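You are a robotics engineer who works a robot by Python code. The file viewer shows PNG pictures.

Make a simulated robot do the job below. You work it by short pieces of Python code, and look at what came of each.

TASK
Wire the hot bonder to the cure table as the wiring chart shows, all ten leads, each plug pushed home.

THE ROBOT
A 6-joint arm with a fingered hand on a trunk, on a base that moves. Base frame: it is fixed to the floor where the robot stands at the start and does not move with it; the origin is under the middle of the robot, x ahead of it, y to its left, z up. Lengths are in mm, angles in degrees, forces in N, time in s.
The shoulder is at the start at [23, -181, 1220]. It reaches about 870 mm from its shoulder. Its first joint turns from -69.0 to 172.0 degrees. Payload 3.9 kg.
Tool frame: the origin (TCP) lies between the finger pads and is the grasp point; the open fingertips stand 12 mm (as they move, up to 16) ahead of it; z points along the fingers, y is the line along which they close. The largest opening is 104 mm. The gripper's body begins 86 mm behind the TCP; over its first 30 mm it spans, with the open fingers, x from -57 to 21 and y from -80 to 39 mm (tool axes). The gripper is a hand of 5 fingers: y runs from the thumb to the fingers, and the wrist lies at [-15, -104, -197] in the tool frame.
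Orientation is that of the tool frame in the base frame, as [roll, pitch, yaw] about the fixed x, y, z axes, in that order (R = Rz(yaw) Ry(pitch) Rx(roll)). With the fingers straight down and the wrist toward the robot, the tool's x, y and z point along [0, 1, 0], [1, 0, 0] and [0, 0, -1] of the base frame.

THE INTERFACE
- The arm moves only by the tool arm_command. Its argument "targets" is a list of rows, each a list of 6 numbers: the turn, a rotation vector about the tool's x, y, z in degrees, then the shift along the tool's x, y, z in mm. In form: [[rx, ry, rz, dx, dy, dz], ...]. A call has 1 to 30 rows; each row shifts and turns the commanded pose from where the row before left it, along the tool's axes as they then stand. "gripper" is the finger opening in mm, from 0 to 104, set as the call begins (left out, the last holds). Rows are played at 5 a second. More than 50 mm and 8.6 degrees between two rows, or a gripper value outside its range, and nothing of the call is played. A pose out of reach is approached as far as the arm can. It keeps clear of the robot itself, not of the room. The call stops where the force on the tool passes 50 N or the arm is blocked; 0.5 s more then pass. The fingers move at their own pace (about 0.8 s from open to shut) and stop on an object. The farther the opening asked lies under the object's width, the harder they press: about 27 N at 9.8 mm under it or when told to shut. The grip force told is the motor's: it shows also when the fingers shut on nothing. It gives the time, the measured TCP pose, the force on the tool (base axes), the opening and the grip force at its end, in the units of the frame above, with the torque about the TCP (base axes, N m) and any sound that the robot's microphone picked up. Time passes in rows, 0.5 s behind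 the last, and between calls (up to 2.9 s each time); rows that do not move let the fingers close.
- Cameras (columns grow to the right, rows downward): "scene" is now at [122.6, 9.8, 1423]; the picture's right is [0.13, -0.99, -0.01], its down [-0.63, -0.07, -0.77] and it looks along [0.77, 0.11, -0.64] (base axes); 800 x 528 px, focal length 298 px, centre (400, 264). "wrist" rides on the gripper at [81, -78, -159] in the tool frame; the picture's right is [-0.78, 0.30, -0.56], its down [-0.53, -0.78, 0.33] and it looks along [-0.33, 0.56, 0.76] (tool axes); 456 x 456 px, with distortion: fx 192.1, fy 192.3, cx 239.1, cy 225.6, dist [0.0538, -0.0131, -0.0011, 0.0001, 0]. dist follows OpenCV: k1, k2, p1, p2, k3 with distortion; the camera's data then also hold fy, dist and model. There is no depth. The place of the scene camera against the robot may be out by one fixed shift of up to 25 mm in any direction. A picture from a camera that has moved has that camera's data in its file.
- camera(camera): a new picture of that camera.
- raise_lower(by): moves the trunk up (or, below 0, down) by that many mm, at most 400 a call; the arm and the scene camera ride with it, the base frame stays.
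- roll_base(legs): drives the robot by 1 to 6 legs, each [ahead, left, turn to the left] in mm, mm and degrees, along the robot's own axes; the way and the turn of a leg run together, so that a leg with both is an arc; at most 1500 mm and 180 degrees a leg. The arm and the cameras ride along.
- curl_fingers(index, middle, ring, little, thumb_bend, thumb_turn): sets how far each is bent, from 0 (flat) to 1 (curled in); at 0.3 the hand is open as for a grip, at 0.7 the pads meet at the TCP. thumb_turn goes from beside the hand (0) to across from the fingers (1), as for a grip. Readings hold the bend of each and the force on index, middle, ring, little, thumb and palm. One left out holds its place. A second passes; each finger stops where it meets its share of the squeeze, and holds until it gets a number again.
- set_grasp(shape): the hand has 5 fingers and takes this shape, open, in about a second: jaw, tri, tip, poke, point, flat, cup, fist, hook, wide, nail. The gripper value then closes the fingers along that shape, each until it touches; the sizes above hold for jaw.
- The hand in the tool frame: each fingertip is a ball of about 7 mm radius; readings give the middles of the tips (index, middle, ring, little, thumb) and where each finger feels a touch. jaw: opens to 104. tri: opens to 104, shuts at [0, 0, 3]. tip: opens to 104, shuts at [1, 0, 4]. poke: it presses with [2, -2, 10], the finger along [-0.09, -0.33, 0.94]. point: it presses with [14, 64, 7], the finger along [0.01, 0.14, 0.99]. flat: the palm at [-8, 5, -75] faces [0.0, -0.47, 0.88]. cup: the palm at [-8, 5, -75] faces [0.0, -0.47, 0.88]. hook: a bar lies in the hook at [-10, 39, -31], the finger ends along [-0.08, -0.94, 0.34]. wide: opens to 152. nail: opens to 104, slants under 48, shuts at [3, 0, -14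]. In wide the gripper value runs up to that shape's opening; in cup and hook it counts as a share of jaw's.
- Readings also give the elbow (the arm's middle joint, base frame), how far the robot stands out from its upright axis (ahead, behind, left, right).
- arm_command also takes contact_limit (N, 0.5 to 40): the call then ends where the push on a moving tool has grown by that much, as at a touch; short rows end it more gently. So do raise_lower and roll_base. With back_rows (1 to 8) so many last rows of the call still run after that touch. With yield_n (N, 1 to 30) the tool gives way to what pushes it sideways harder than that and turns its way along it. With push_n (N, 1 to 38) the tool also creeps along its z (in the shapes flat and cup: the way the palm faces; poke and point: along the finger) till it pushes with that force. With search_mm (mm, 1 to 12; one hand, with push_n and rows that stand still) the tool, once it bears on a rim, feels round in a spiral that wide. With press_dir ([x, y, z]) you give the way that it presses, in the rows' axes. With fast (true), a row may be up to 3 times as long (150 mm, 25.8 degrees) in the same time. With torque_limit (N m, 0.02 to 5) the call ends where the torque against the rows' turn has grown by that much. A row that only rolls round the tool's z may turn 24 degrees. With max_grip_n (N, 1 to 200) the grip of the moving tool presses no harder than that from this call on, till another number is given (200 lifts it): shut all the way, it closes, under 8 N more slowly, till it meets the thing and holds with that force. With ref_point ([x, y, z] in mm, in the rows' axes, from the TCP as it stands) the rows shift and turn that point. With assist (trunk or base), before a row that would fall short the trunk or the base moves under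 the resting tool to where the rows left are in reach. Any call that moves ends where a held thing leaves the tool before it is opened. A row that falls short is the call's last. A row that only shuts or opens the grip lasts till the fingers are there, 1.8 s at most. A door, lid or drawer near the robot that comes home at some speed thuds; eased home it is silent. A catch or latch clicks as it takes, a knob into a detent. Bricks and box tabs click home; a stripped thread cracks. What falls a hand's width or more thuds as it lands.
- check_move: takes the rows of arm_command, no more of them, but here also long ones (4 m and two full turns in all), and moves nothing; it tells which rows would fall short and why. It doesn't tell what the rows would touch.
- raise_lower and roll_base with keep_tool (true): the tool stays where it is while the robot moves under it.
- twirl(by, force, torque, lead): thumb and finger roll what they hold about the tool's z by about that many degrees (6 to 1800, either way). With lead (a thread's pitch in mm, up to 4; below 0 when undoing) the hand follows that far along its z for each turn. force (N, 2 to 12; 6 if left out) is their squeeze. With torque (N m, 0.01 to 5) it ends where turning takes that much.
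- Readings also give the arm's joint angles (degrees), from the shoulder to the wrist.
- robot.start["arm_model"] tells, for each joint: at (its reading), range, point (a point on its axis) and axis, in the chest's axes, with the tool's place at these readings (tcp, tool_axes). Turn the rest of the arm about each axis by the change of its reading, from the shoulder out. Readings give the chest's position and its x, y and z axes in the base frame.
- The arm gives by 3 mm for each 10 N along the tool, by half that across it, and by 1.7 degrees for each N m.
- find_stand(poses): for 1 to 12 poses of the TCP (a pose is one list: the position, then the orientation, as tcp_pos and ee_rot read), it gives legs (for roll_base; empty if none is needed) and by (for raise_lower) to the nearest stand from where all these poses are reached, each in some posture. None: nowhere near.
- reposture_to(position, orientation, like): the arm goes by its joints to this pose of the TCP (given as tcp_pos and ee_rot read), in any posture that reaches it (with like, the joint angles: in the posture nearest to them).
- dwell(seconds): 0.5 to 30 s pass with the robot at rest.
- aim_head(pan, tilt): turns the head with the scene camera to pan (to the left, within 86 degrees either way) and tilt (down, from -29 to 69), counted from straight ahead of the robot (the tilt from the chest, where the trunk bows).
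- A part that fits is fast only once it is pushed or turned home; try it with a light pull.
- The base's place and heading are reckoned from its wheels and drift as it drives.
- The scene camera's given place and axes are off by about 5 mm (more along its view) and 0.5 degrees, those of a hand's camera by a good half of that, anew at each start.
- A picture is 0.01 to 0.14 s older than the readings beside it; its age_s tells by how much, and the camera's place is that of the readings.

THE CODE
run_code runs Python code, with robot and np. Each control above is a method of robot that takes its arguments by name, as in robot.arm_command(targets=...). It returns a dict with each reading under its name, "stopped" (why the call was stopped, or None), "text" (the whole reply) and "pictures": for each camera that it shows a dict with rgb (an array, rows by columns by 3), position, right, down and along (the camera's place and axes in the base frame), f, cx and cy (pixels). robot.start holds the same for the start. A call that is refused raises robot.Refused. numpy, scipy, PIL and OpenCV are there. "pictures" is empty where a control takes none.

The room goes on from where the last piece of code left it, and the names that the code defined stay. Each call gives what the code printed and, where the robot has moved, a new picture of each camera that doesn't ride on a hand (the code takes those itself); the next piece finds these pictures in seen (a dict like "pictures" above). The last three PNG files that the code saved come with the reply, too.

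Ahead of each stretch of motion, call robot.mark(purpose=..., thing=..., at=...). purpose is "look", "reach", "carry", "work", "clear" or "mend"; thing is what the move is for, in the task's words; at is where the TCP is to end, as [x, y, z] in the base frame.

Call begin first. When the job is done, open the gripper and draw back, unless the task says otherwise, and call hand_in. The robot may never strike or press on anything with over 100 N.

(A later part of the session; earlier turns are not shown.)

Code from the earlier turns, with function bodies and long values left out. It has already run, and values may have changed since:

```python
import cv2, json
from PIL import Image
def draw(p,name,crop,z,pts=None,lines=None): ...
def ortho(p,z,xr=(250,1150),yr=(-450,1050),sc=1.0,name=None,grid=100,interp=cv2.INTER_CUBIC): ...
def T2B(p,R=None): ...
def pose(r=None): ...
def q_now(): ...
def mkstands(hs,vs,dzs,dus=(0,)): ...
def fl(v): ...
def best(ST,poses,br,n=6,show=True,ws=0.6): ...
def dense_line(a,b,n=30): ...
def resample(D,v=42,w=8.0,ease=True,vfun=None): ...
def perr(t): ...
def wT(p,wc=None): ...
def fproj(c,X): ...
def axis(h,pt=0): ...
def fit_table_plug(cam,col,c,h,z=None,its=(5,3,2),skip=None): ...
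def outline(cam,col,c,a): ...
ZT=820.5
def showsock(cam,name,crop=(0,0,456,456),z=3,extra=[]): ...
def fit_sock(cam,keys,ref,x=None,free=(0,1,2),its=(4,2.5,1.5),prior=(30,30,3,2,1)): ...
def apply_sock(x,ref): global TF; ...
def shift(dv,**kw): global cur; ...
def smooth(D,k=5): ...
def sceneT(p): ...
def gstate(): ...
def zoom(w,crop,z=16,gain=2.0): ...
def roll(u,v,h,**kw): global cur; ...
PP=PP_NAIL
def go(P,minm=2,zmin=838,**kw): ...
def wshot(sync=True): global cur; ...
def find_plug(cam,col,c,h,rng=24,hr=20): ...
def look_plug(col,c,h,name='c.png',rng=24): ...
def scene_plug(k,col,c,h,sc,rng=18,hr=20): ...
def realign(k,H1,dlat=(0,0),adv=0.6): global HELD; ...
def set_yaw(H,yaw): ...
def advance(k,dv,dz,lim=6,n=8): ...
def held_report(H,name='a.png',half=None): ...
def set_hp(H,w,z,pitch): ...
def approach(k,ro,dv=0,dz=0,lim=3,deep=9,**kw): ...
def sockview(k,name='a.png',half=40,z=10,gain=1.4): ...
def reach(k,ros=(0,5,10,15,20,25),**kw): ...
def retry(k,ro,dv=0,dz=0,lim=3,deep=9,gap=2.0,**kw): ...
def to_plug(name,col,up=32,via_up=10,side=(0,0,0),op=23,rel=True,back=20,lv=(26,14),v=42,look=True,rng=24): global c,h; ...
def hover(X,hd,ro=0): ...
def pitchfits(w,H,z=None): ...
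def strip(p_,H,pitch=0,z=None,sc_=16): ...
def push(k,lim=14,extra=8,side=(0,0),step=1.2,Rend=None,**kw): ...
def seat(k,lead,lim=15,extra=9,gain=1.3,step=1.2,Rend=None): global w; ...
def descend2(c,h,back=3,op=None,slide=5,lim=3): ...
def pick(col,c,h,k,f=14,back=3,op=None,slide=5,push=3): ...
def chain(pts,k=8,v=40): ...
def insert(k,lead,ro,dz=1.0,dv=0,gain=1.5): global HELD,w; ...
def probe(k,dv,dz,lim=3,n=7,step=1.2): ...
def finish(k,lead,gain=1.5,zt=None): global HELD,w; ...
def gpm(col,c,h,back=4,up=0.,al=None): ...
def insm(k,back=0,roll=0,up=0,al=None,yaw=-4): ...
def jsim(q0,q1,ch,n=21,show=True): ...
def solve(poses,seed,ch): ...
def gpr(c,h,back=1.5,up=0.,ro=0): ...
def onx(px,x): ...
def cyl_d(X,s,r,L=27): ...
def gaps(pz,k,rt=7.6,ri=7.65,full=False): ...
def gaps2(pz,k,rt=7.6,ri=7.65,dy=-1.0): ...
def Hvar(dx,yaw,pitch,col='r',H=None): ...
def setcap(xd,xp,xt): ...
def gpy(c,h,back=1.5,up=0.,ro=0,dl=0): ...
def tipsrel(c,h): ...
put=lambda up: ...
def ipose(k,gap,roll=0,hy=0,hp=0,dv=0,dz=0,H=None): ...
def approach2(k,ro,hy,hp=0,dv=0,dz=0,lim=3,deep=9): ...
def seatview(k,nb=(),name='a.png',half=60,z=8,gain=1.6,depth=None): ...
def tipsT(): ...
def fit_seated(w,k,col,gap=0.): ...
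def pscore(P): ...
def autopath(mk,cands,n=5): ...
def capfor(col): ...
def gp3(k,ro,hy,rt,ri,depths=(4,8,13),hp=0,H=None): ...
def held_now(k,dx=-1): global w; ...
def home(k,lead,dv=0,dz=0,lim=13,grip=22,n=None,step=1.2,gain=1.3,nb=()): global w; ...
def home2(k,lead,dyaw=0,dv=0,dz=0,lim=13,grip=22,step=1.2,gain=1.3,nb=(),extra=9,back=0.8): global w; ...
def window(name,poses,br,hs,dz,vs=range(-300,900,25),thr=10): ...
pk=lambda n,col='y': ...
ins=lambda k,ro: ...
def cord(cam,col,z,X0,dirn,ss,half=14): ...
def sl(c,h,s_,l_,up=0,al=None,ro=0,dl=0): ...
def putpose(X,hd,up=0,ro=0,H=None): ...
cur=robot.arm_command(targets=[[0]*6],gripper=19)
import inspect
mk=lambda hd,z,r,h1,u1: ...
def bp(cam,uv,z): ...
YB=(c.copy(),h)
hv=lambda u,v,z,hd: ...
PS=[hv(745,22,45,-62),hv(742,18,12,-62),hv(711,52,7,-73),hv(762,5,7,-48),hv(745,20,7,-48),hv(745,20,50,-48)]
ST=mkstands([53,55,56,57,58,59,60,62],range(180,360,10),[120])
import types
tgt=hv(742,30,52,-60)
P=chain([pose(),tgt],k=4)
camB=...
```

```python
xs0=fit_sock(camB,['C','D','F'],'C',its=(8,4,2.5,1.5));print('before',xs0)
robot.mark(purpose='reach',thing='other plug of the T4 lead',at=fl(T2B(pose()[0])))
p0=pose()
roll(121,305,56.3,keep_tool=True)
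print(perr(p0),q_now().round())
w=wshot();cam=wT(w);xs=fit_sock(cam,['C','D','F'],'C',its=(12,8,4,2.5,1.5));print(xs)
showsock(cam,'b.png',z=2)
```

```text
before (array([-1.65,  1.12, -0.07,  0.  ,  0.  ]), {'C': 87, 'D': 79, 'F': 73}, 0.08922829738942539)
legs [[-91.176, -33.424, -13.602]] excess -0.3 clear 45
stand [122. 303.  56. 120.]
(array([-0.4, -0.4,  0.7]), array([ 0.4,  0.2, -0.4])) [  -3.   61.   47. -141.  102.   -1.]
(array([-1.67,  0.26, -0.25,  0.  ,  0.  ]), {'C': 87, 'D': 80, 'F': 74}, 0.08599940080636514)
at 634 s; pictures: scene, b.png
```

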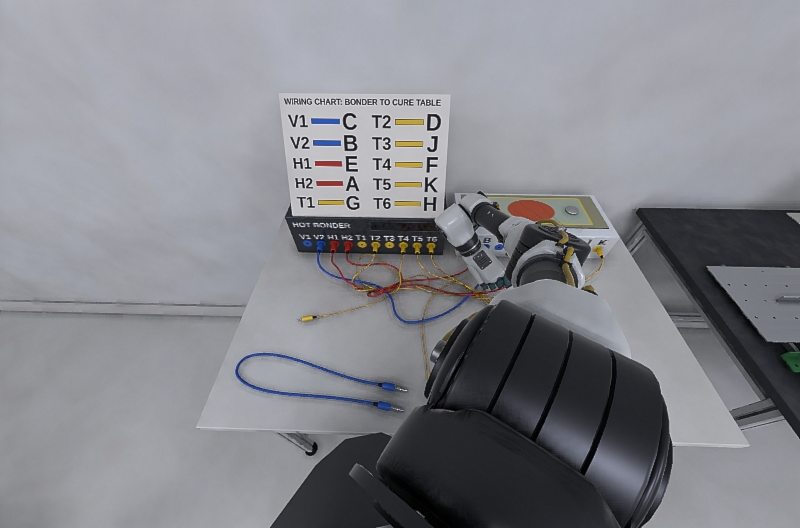

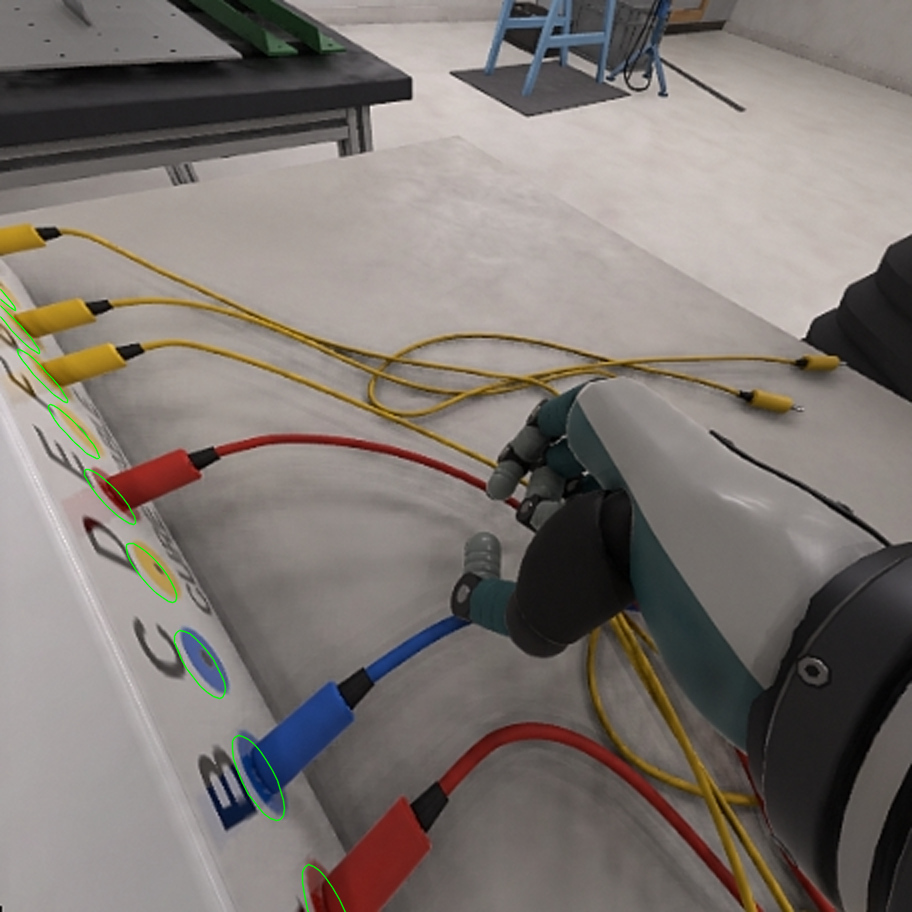

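```python
apply_sock(xs[0],'C')
c=YB[0]-[xs0[0][0],xs0[0][1],0];h=YB[1];print(c,h)
P=resample(smooth(dense_line(pose(),hv(743,21,24,-62),8)+dense_line(hv(743,21,24,-62),hv(734,24,11,-66),8)[1:]+dense_line(hv(734,24,11,-66),hv(720,35,9.5,-71),8)[1:],3),v=9,ease=False)
print([np.round(p+R@PP-[0,0,ZT]).tolist() for p,R in P])
go(P,zmin=828,gripper=16,contact_limit=4);gstate()
w=wshot();cam=wT(w)
m=fproj(cam,np.array([[715,45,ZT+6]]))[0].astype(int);crop=(m[0]-70,m[1]-70,m[0]+70,m[1]+70)
Image.fromarray(np.hstack([draw(cam,None,crop,6,None,outline(cam,'y',c,axis(h))),zoom(w,crop,6,1.3)])).save('a.png')
```

```text
[709.43  73.3  826.8 ] -82.10029294538828
[[744.0, 26.0, 43.0], [743.0, 24.0, 35.0], [742.0, 22.0, 26.0], [739.0, 22.0, 18.0], [733.0, 25.0, 13.0], [727.0, 30.0, 10.0], [720.0, 35.0, 10.0]]
{'n': 7, 'err': np.float64(0.0), 'margin': [67.0, 77.0, 27.0, 13.0, 15.0, 168.0], 'clear': 20, 'sigma': 33, 'step': 5, 'zmin': 816, 'qend': [9.0, 54.0, 30.0, -149.0, 99.0, 1.0]}
STOP stopped in row 6: the force on the tool changed by as much as was asked; the commanded pose now lies on the row's line, as far along as the tool got
t 637.0 z 820.8 w 16.3 grip 0.1 [0.0, 0.0, 0.0, 0.1, 0.1, 0.0] tips [2.9, 15.8, -13.0] [1.5, -15.3, -16.1] touch None F [-0.9 -0.2  0.9] stopped in row 6: the force on the tool changed by as much as was asked; the commanded pose now lies on the row's line, as far along as the tool got
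at 637 s; pictures: scene, a.png
```

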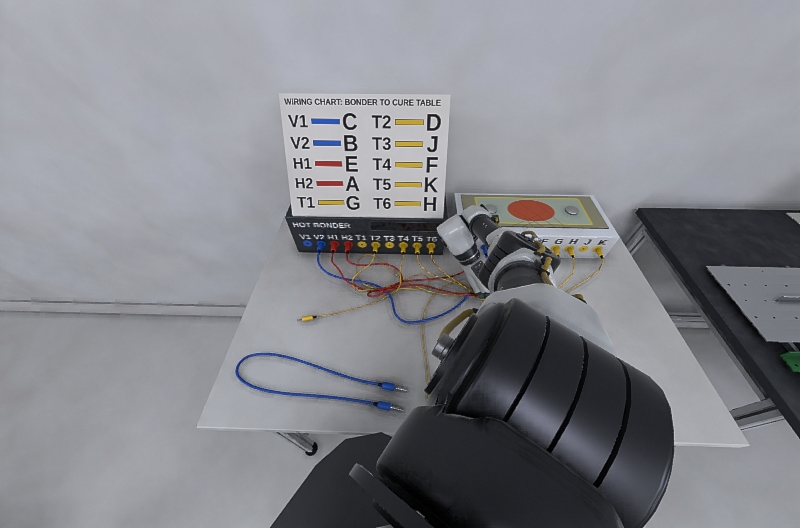

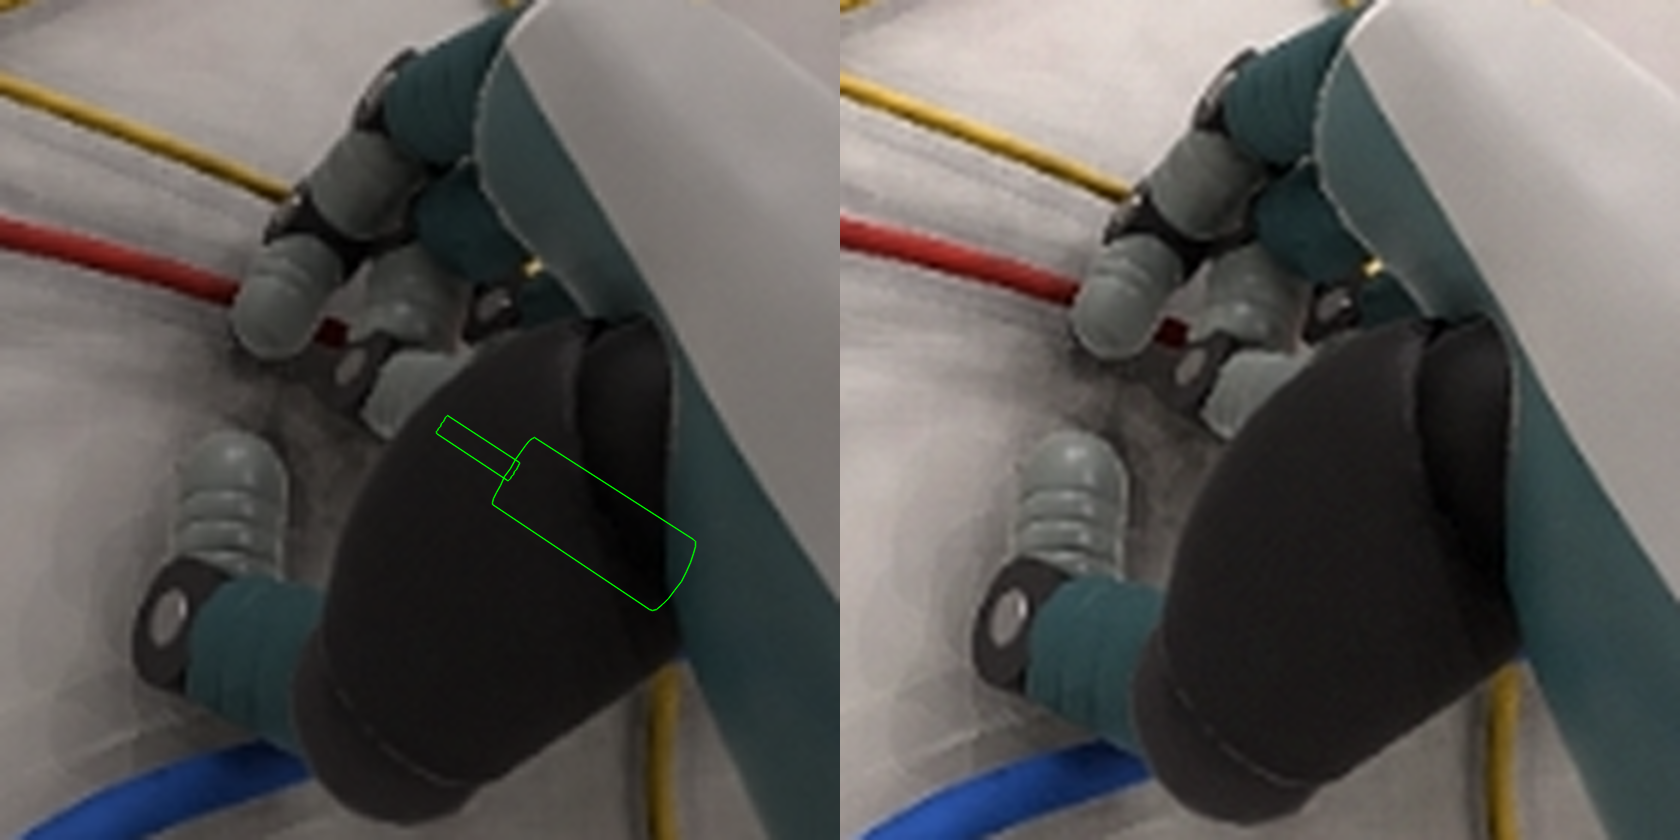

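```python
print(tipsT());tipsrel(c,h);p,R=pose();print((p+R@PP-[0,0,ZT]).round(1),np.degrees(np.arctan2(R[1,0],R[0,0])));print(cur['text'])
ortho(cam,ZT+4,(620,840),(-120,160),4.5,'b.png',grid=20);
```

```text
[[721.36  15.1  832.68]
 [748.58  30.39 834.77]]
tips z [12.2 14.3] l [ 3.8 32.9] s [59.3 47.9]
[735.3  22.7  13.5] -65.62097829624852
t: 637.0
tcp_pos: [715.4, 189.4, 820.8]
ee_rot: [180.0, -28.0, -52.3]
wrist_force: [-0.8, -0.4, 0.9]
moment: [0.02, -0.03, 0.05]
width: 16.3
gripper_force: 0.1
shape: nail
bend: [0.72, 0.93, 0.95, 0.96, 0.5, 1.0]
finger forces: [0.0, 0.0, 0.0, 0.1, 0.1, 0.0]
fingertips: [[2.9, 15.8, -13.0], [-8.9, -4.5, -48.0], [-24.5, -7.7, -54.7], [-37.1, -8.5, -61.7], [1.5, -15.3, -16.1]]
joint angles: [7.3, 55.3, 0.0, 32.3, -149.6, 97.5, -2.7]
elbow: [495.1, 224.0, 1158.4]
joints allow a turn about the tool's z of: [110.0, -30.0]
trunk travel left (down, up): [-444.0, 14.0]
robot x, y, heading: [51.7, 318.6, 69.9]
stands out: [307.0, 303.0, 293.0, 728.0]
chest position: [44.2, 291.6, 1340.0]
chest axes: [[0.3436, 0.9391, -0.0004], [-0.9391, 0.3436, 0.0041], [0.004, -0.001, 1.0]]
head pan, tilt: [-54.9, 50.1]
stops so far: 4
stopped in row 6: the force on the tool changed by as much as was asked; the commanded pose now lies on the row's line, as far along as the tool got
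at 637 s; pictures: b.png
```

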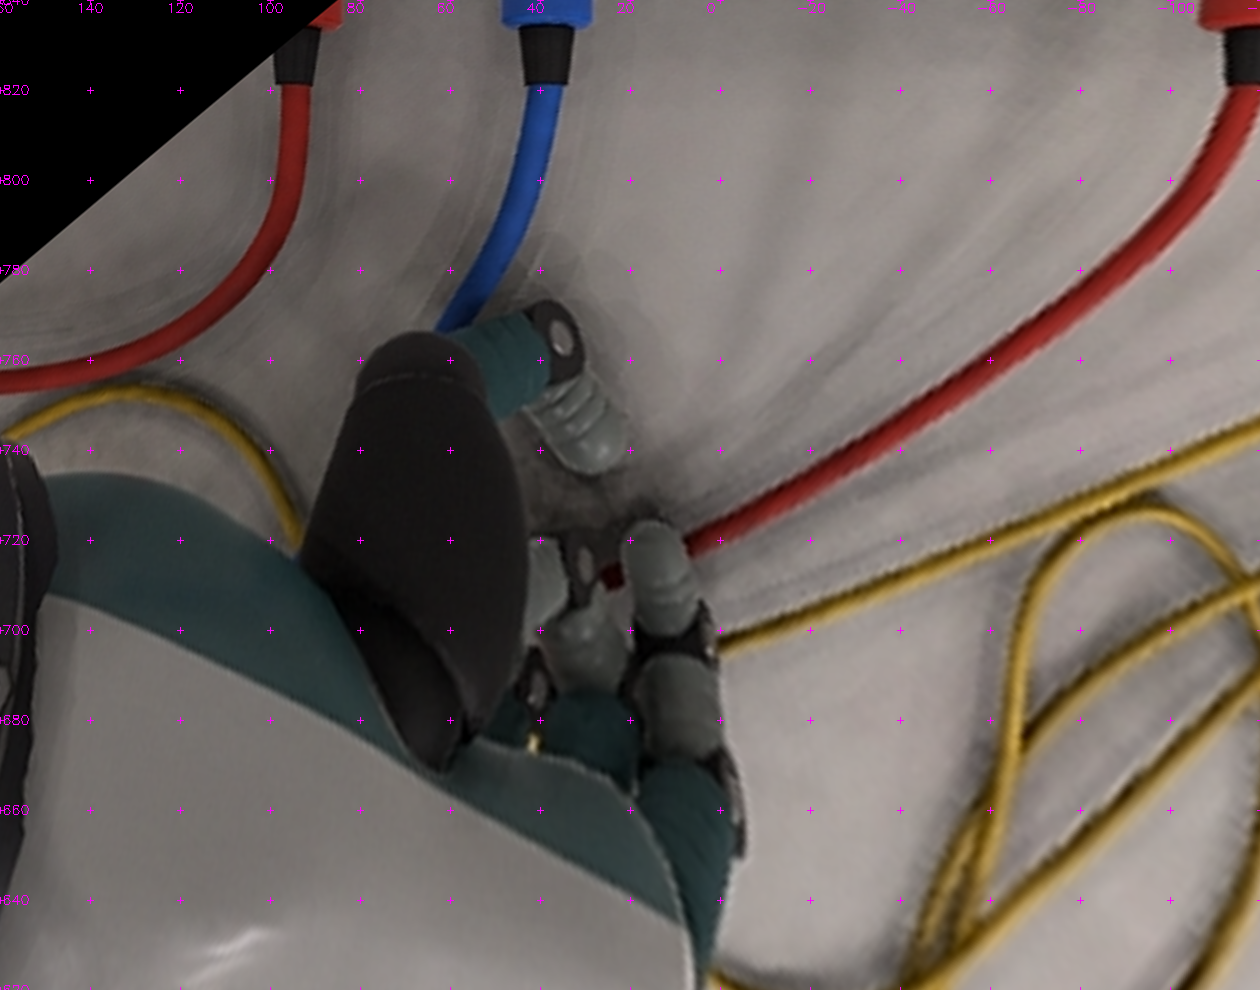

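```python
def poly(pts,v=4):
    D=[pts[0]]
    for a_,b_ in zip(pts[:-1],pts[1:]): D+=dense_line(a_,b_,10)[1:]
    return resample(smooth(D,3),v=v,ease=False)
P=poly([pose(),hv(735,28,16,-67),hv(728,39,13.5,-71),hv(727,40,10.3,-72),hv(715,40.5,10.3,-73)],v=4.5)
print([np.round(p+R@PP-[0,0,ZT]).tolist() for p,R in P])
go(P,zmin=828,gripper=11,contact_limit=5);gstate();print(tipsT()-[0,0,ZT])
def site(X=(715,45),half=70,z=6,cc=None,hh=None,name='a.png'):
    global w,cam
    w=wshot();cam=wT(w);m=fproj(cam,np.array([[X[0],X[1],ZT+6]]))[0].astype(int);crop=(m[0]-half,m[1]-half,m[0]+half,m[1]+half)
    Image.fromarray(np.hstack([draw(cam,None,crop,z,None,outline(cam,'y',c if cc is None else cc,axis(h if hh is None else hh))),zoom(w,crop,z,1.5)])).save(name)
site()
```

```text
[[735.0, 26.0, 15.0], [733.0, 30.0, 15.0], [731.0, 34.0, 15.0], [729.0, 36.0, 13.0], [726.0, 39.0, 12.0], [723.0, 40.0, 11.0], [719.0, 40.0, 10.0], [715.0, 40.0, 10.0]]
{'n': 8, 'err': np.float64(0.0), 'margin': [75.0, 77.0, 25.0, 12.0, 15.0, 169.0], 'clear': 14, 'sigma': 30, 'step': 3, 'zmin': 817, 'qend': [9.0, 54.0, 31.0, -147.0, 100.0, 3.0]}
STOP stopped in row 8: the force on the tool changed by as much as was asked; the commanded pose now lies on the row's line, as far along as the tool got
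t 639.1 z 817.1 w 11.6 grip 0.1 [0.0, 0.0, 0.0, 0.1, 0.0, 0.0] tips [3.3, 13.0, -13.0] [2.1, -13.0, -14.8] touch None F [ 1.6 -3.5  5.5] stopped in row 8: the force on the tool changed by as much as was asked; the commanded pose now lies on the row's line, as far along as the tool got
[[714.03  34.13   9.67]
 [738.3   43.66  10.61]]
at 639 s; pictures: scene, a.png
```

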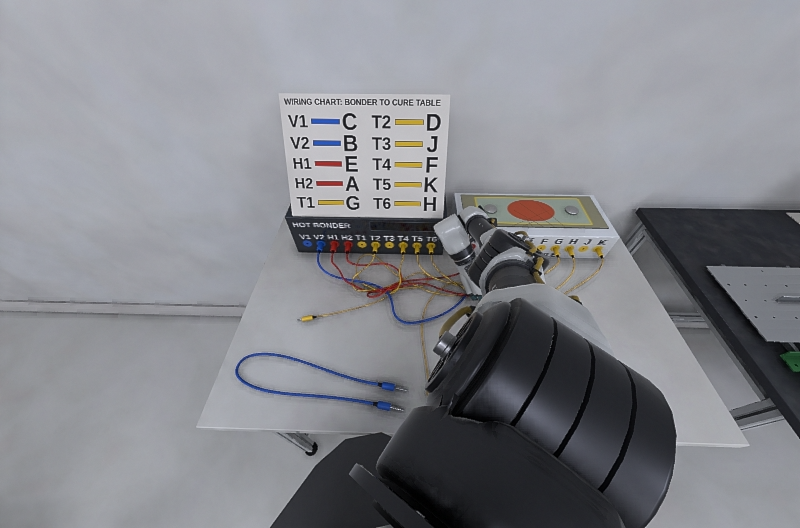

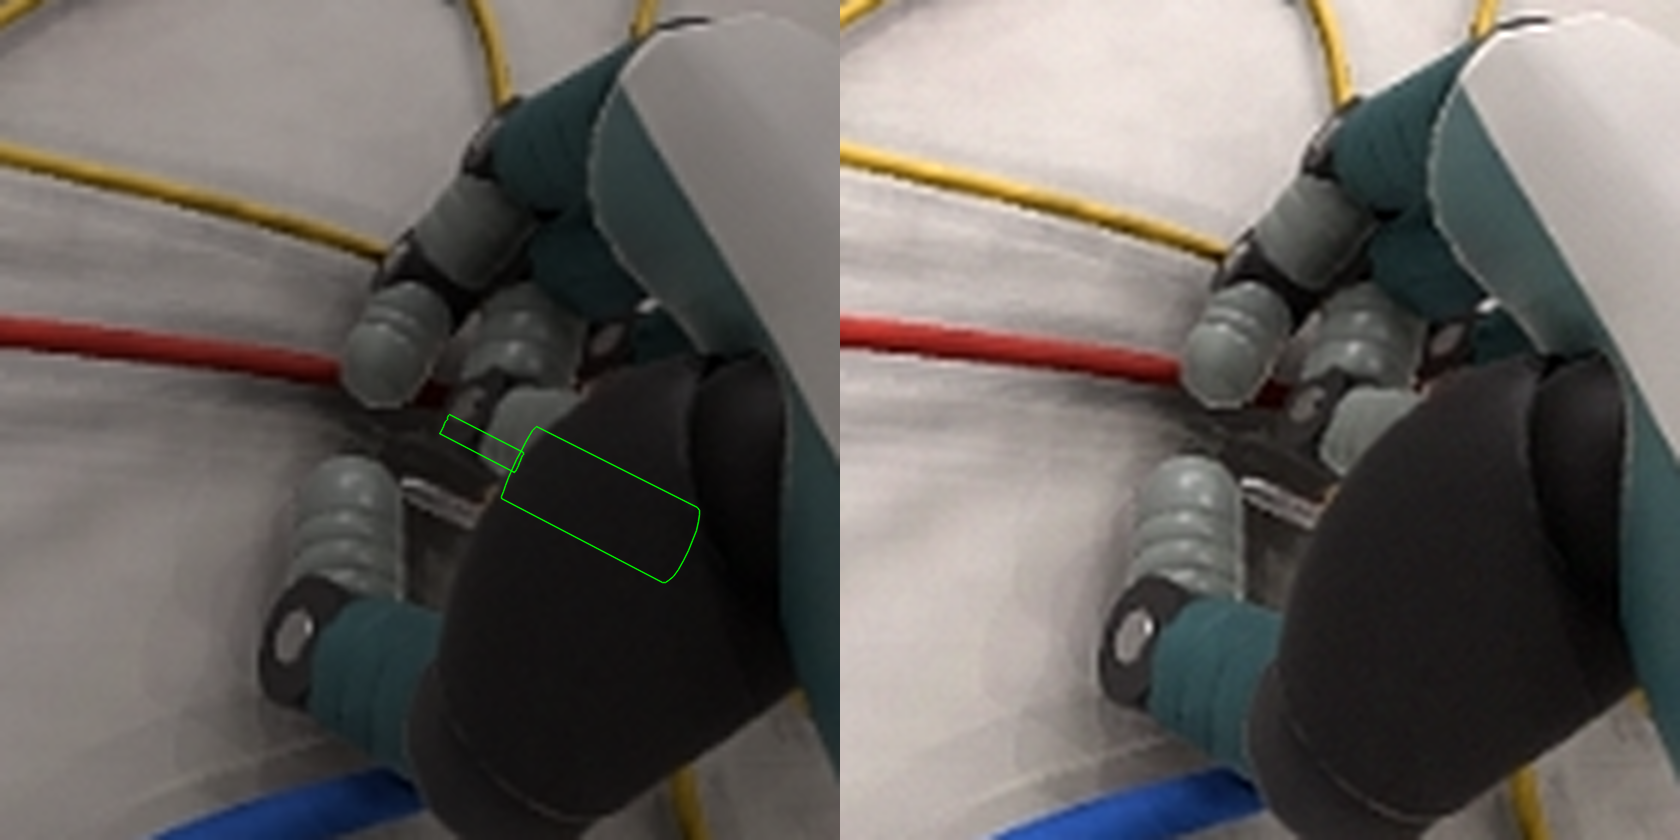

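```python
m=fproj(cam,np.array([[715,45,ZT+6]]))[0].astype(int);o=m-70
for nm,px,z in (('tip',(403,484),6.3),('base',(480,521),6.3),('r1a',(330,368),2.2),('r1b',(440,394),2.2),('r1c',(200,350),5),('r1d',(590,385),3)):
    print(nm,bp(cam,o+np.array(px)/6-0.5,ZT+z).round(1))
print(pose()[0]+pose()[1]@PP-[0,0,ZT])
m=fproj(cam,np.array([[725,48,ZT+6]]))[0].astype(int)
Image.fromarray(zoom(w,(m[0]-30,m[1]-35,m[0]+40,m[1]+25),18,2.2)).save('a.png')
ortho(cam,ZT+4,(620,840),(-120,160),4.5,'b.png',grid=20);
```

```text
tip [725.8  47.2]
base [723.5  59.8]
r1a [714.2  26.2]
r1b [706.7  43.4]
r1c [726.2   8. ]
r1d [689.6  63.1]
[724.91  37.67  11.11]
at 639 s; pictures: a.png, b.png
```

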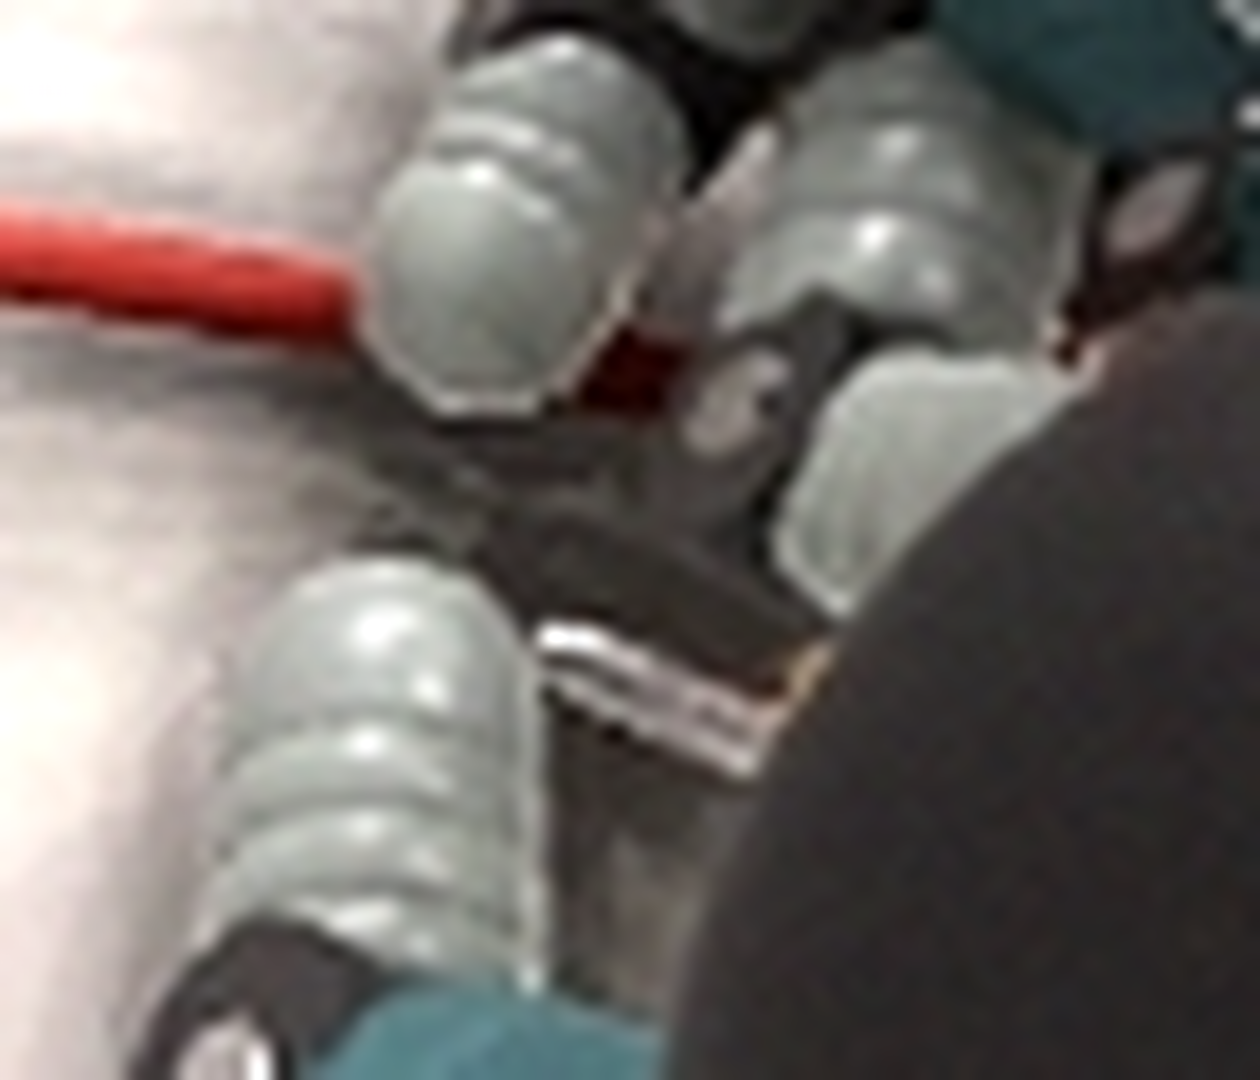

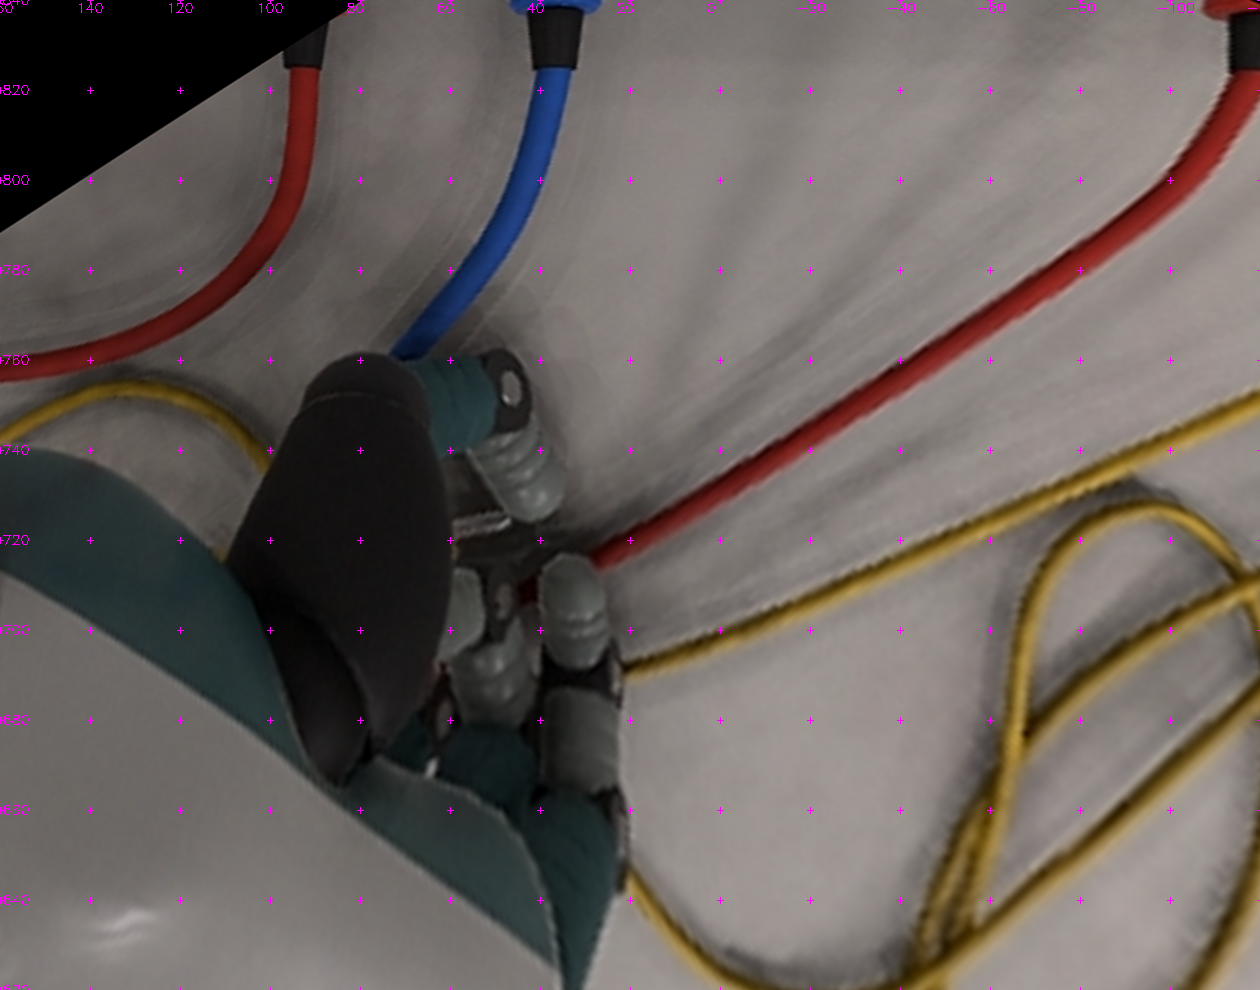

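```python
h=-79.7;c=np.r_[np.array([723.5,59.8])-13.5*axis(h)[:2],ZT+6.3]
shift([[0.5,0,3],[0.3,4,0.5],[-0.3,4.2,0],[-1,3.8,-1.2],[0,0,-1.3]],contact_limit=7);gstate();print(tipsT()-[0,0,ZT]);site((725,50),45,9)
```

```text
t 640.9 z 818.3 w 11.9 grip 0.1 [0.0, 0.1, 0.1, 0.0, 0.0, 0.0] tips [3.3, 13.0, -13.0] [3.0, -14.4, -15.3] touch None F [ 1.3 -4.1  3. ] None
[[712.87  46.15  10.87]
 [738.66  55.52  12.67]]
at 641 s; pictures: scene, a.png
```

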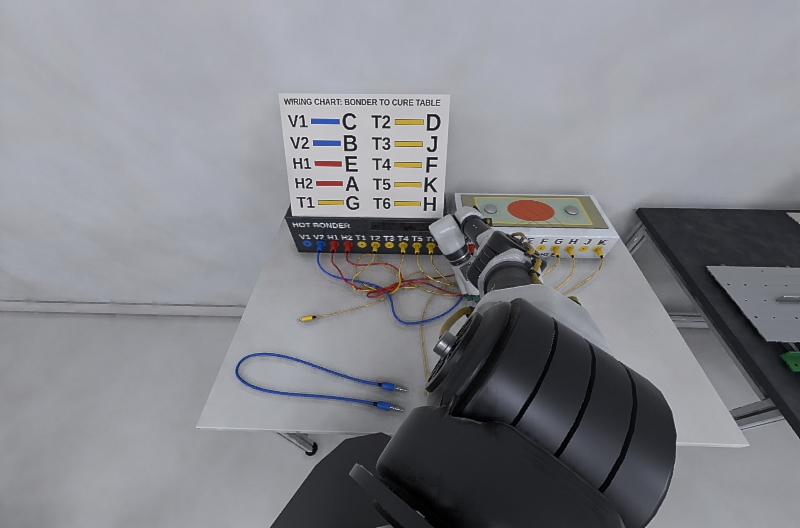

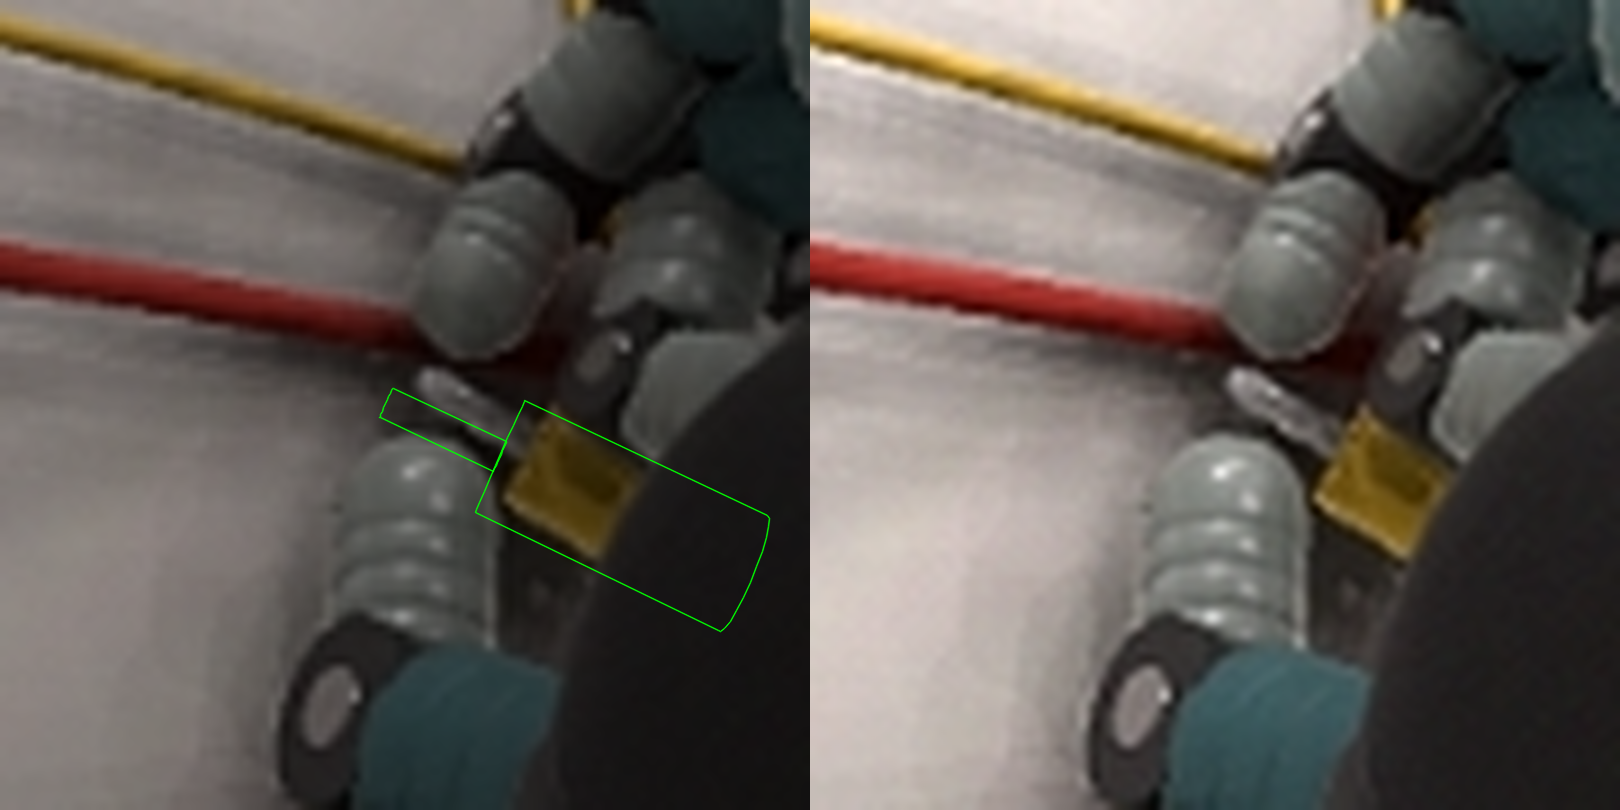

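```python
m=fproj(cam,np.array([[725,50,ZT+6]]))[0].astype(int);o=m-45
for nm,px,z in (('tip',(422,375),6.3),('base',(520,447),6.3),('r1a',(410,335),2.2),('r1b',(550,355),2.2),('r1c',(200,290),6),('y',(612,222),3)):
    print(nm,bp(cam,o+np.array(px)/9-0.5,ZT+z).round(1))
c2,h2,e,fr=fit_table_plug(cam,'y',np.array([722,76.5,0.]),-90,its=(2,1.5,1.2));print(c2,h2,e,fr)
tp=tipsT();L=outline(cam,'y',c2,axis(h2))
Image.fromarray(np.hstack([draw(cam,None,(m[0]-30,m[1]-30,m[0]+30,m[1]+30),14,tp,L),zoom(w,(m[0]-30,m[1]-30,m[0]+30,m[1]+30),14,2.2)])).save('a.png')
ortho(cam,ZT+4,(620,860),(-120,200),4,'b.png',grid=20);print(robot.dwell(seconds=0.5)['wrist_force'])
```

```text
tip [720.9  48.3]
base [721.3  61. ]
r1a [715.8  43.9]
r1b [708.1  57.6]
r1c [727.3  23.5]
y [689.4  54.6]
[722.68  75.83 826.8 ] -88.28871286172254 0.2702131529120919 0.43333333333333335
[1.9, -3.5, 3.6]
at 641 s; pictures: scene, a.png, b.png
```

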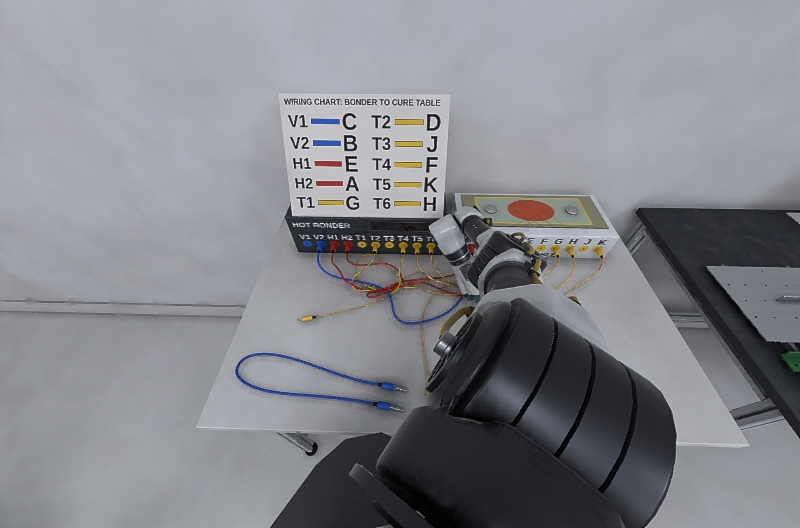

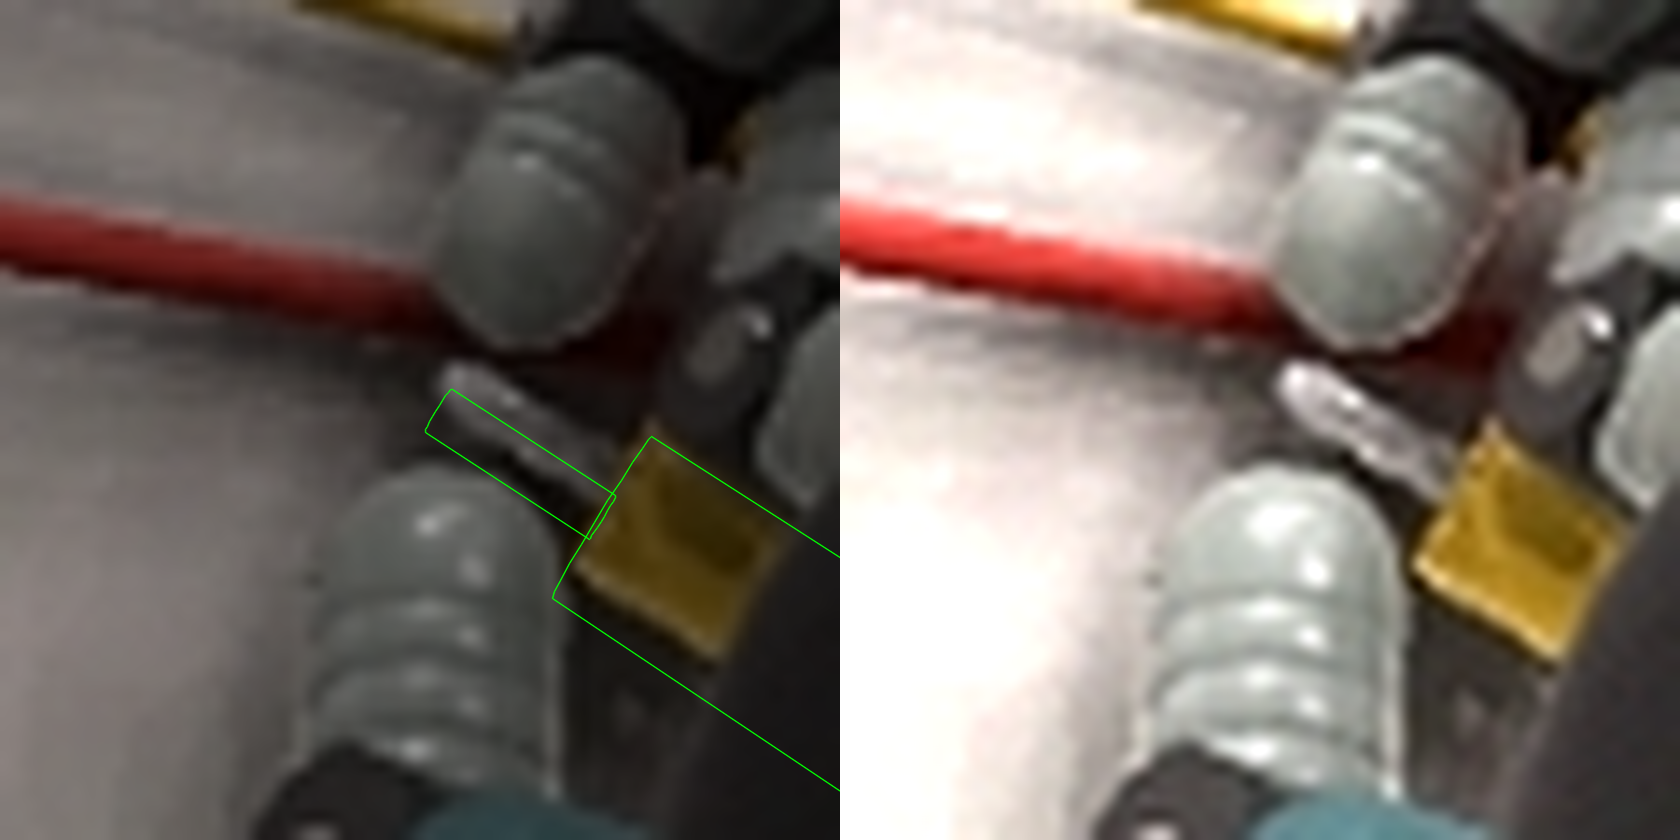

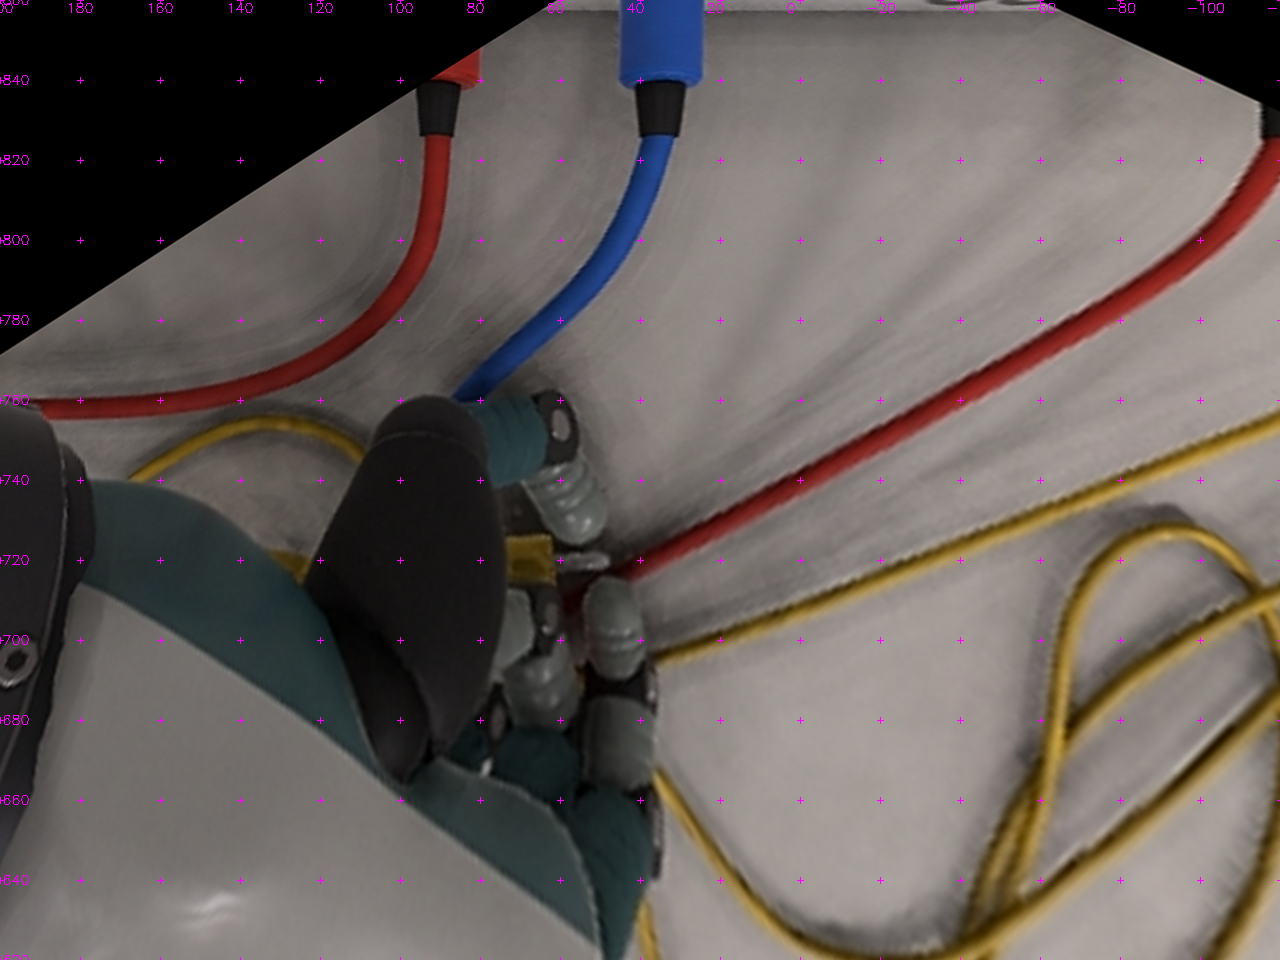

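```python
def hvr(u,v,z,hd,ro=0): return hover([u,v,ZT+z],hd,ro)
P=poly([pose(),hvr(725.5,50,18.5,-75,-2),hvr(725,52,18.5,-79,-5)],v=4)
go(P,zmin=828,contact_limit=6);gstate();print(tipsT()-[0,0,ZT]);site((725,50),45,9)
ortho(cam,ZT+4,(620,860),(-120,200),4,'b.png',grid=20);
```

```text
{'n': 3, 'err': np.float64(44.4), 'margin': [83.0, 74.0, 6.0, 1.0, 14.0, 168.0], 'clear': 1, 'sigma': 2, 'step': 9, 'zmin': 821, 'qend': [29.0, 51.0, 8.0, -163.0, 101.0, -4.0]}
NOT RUN 834.9917772715011
t 640.9 z 818.1 w 11.9 grip 0.1 [0.0, 0.1, 0.1, 0.0, 0.0, 0.0] tips [3.3, 13.0, -13.0] [3.0, -14.4, -15.3] touch None F [ 1.3 -4.1  3. ] None
[[712.21  46.63  10.72]
 [738.01  55.95  12.51]]
at 641 s; pictures: a.png, b.png
```

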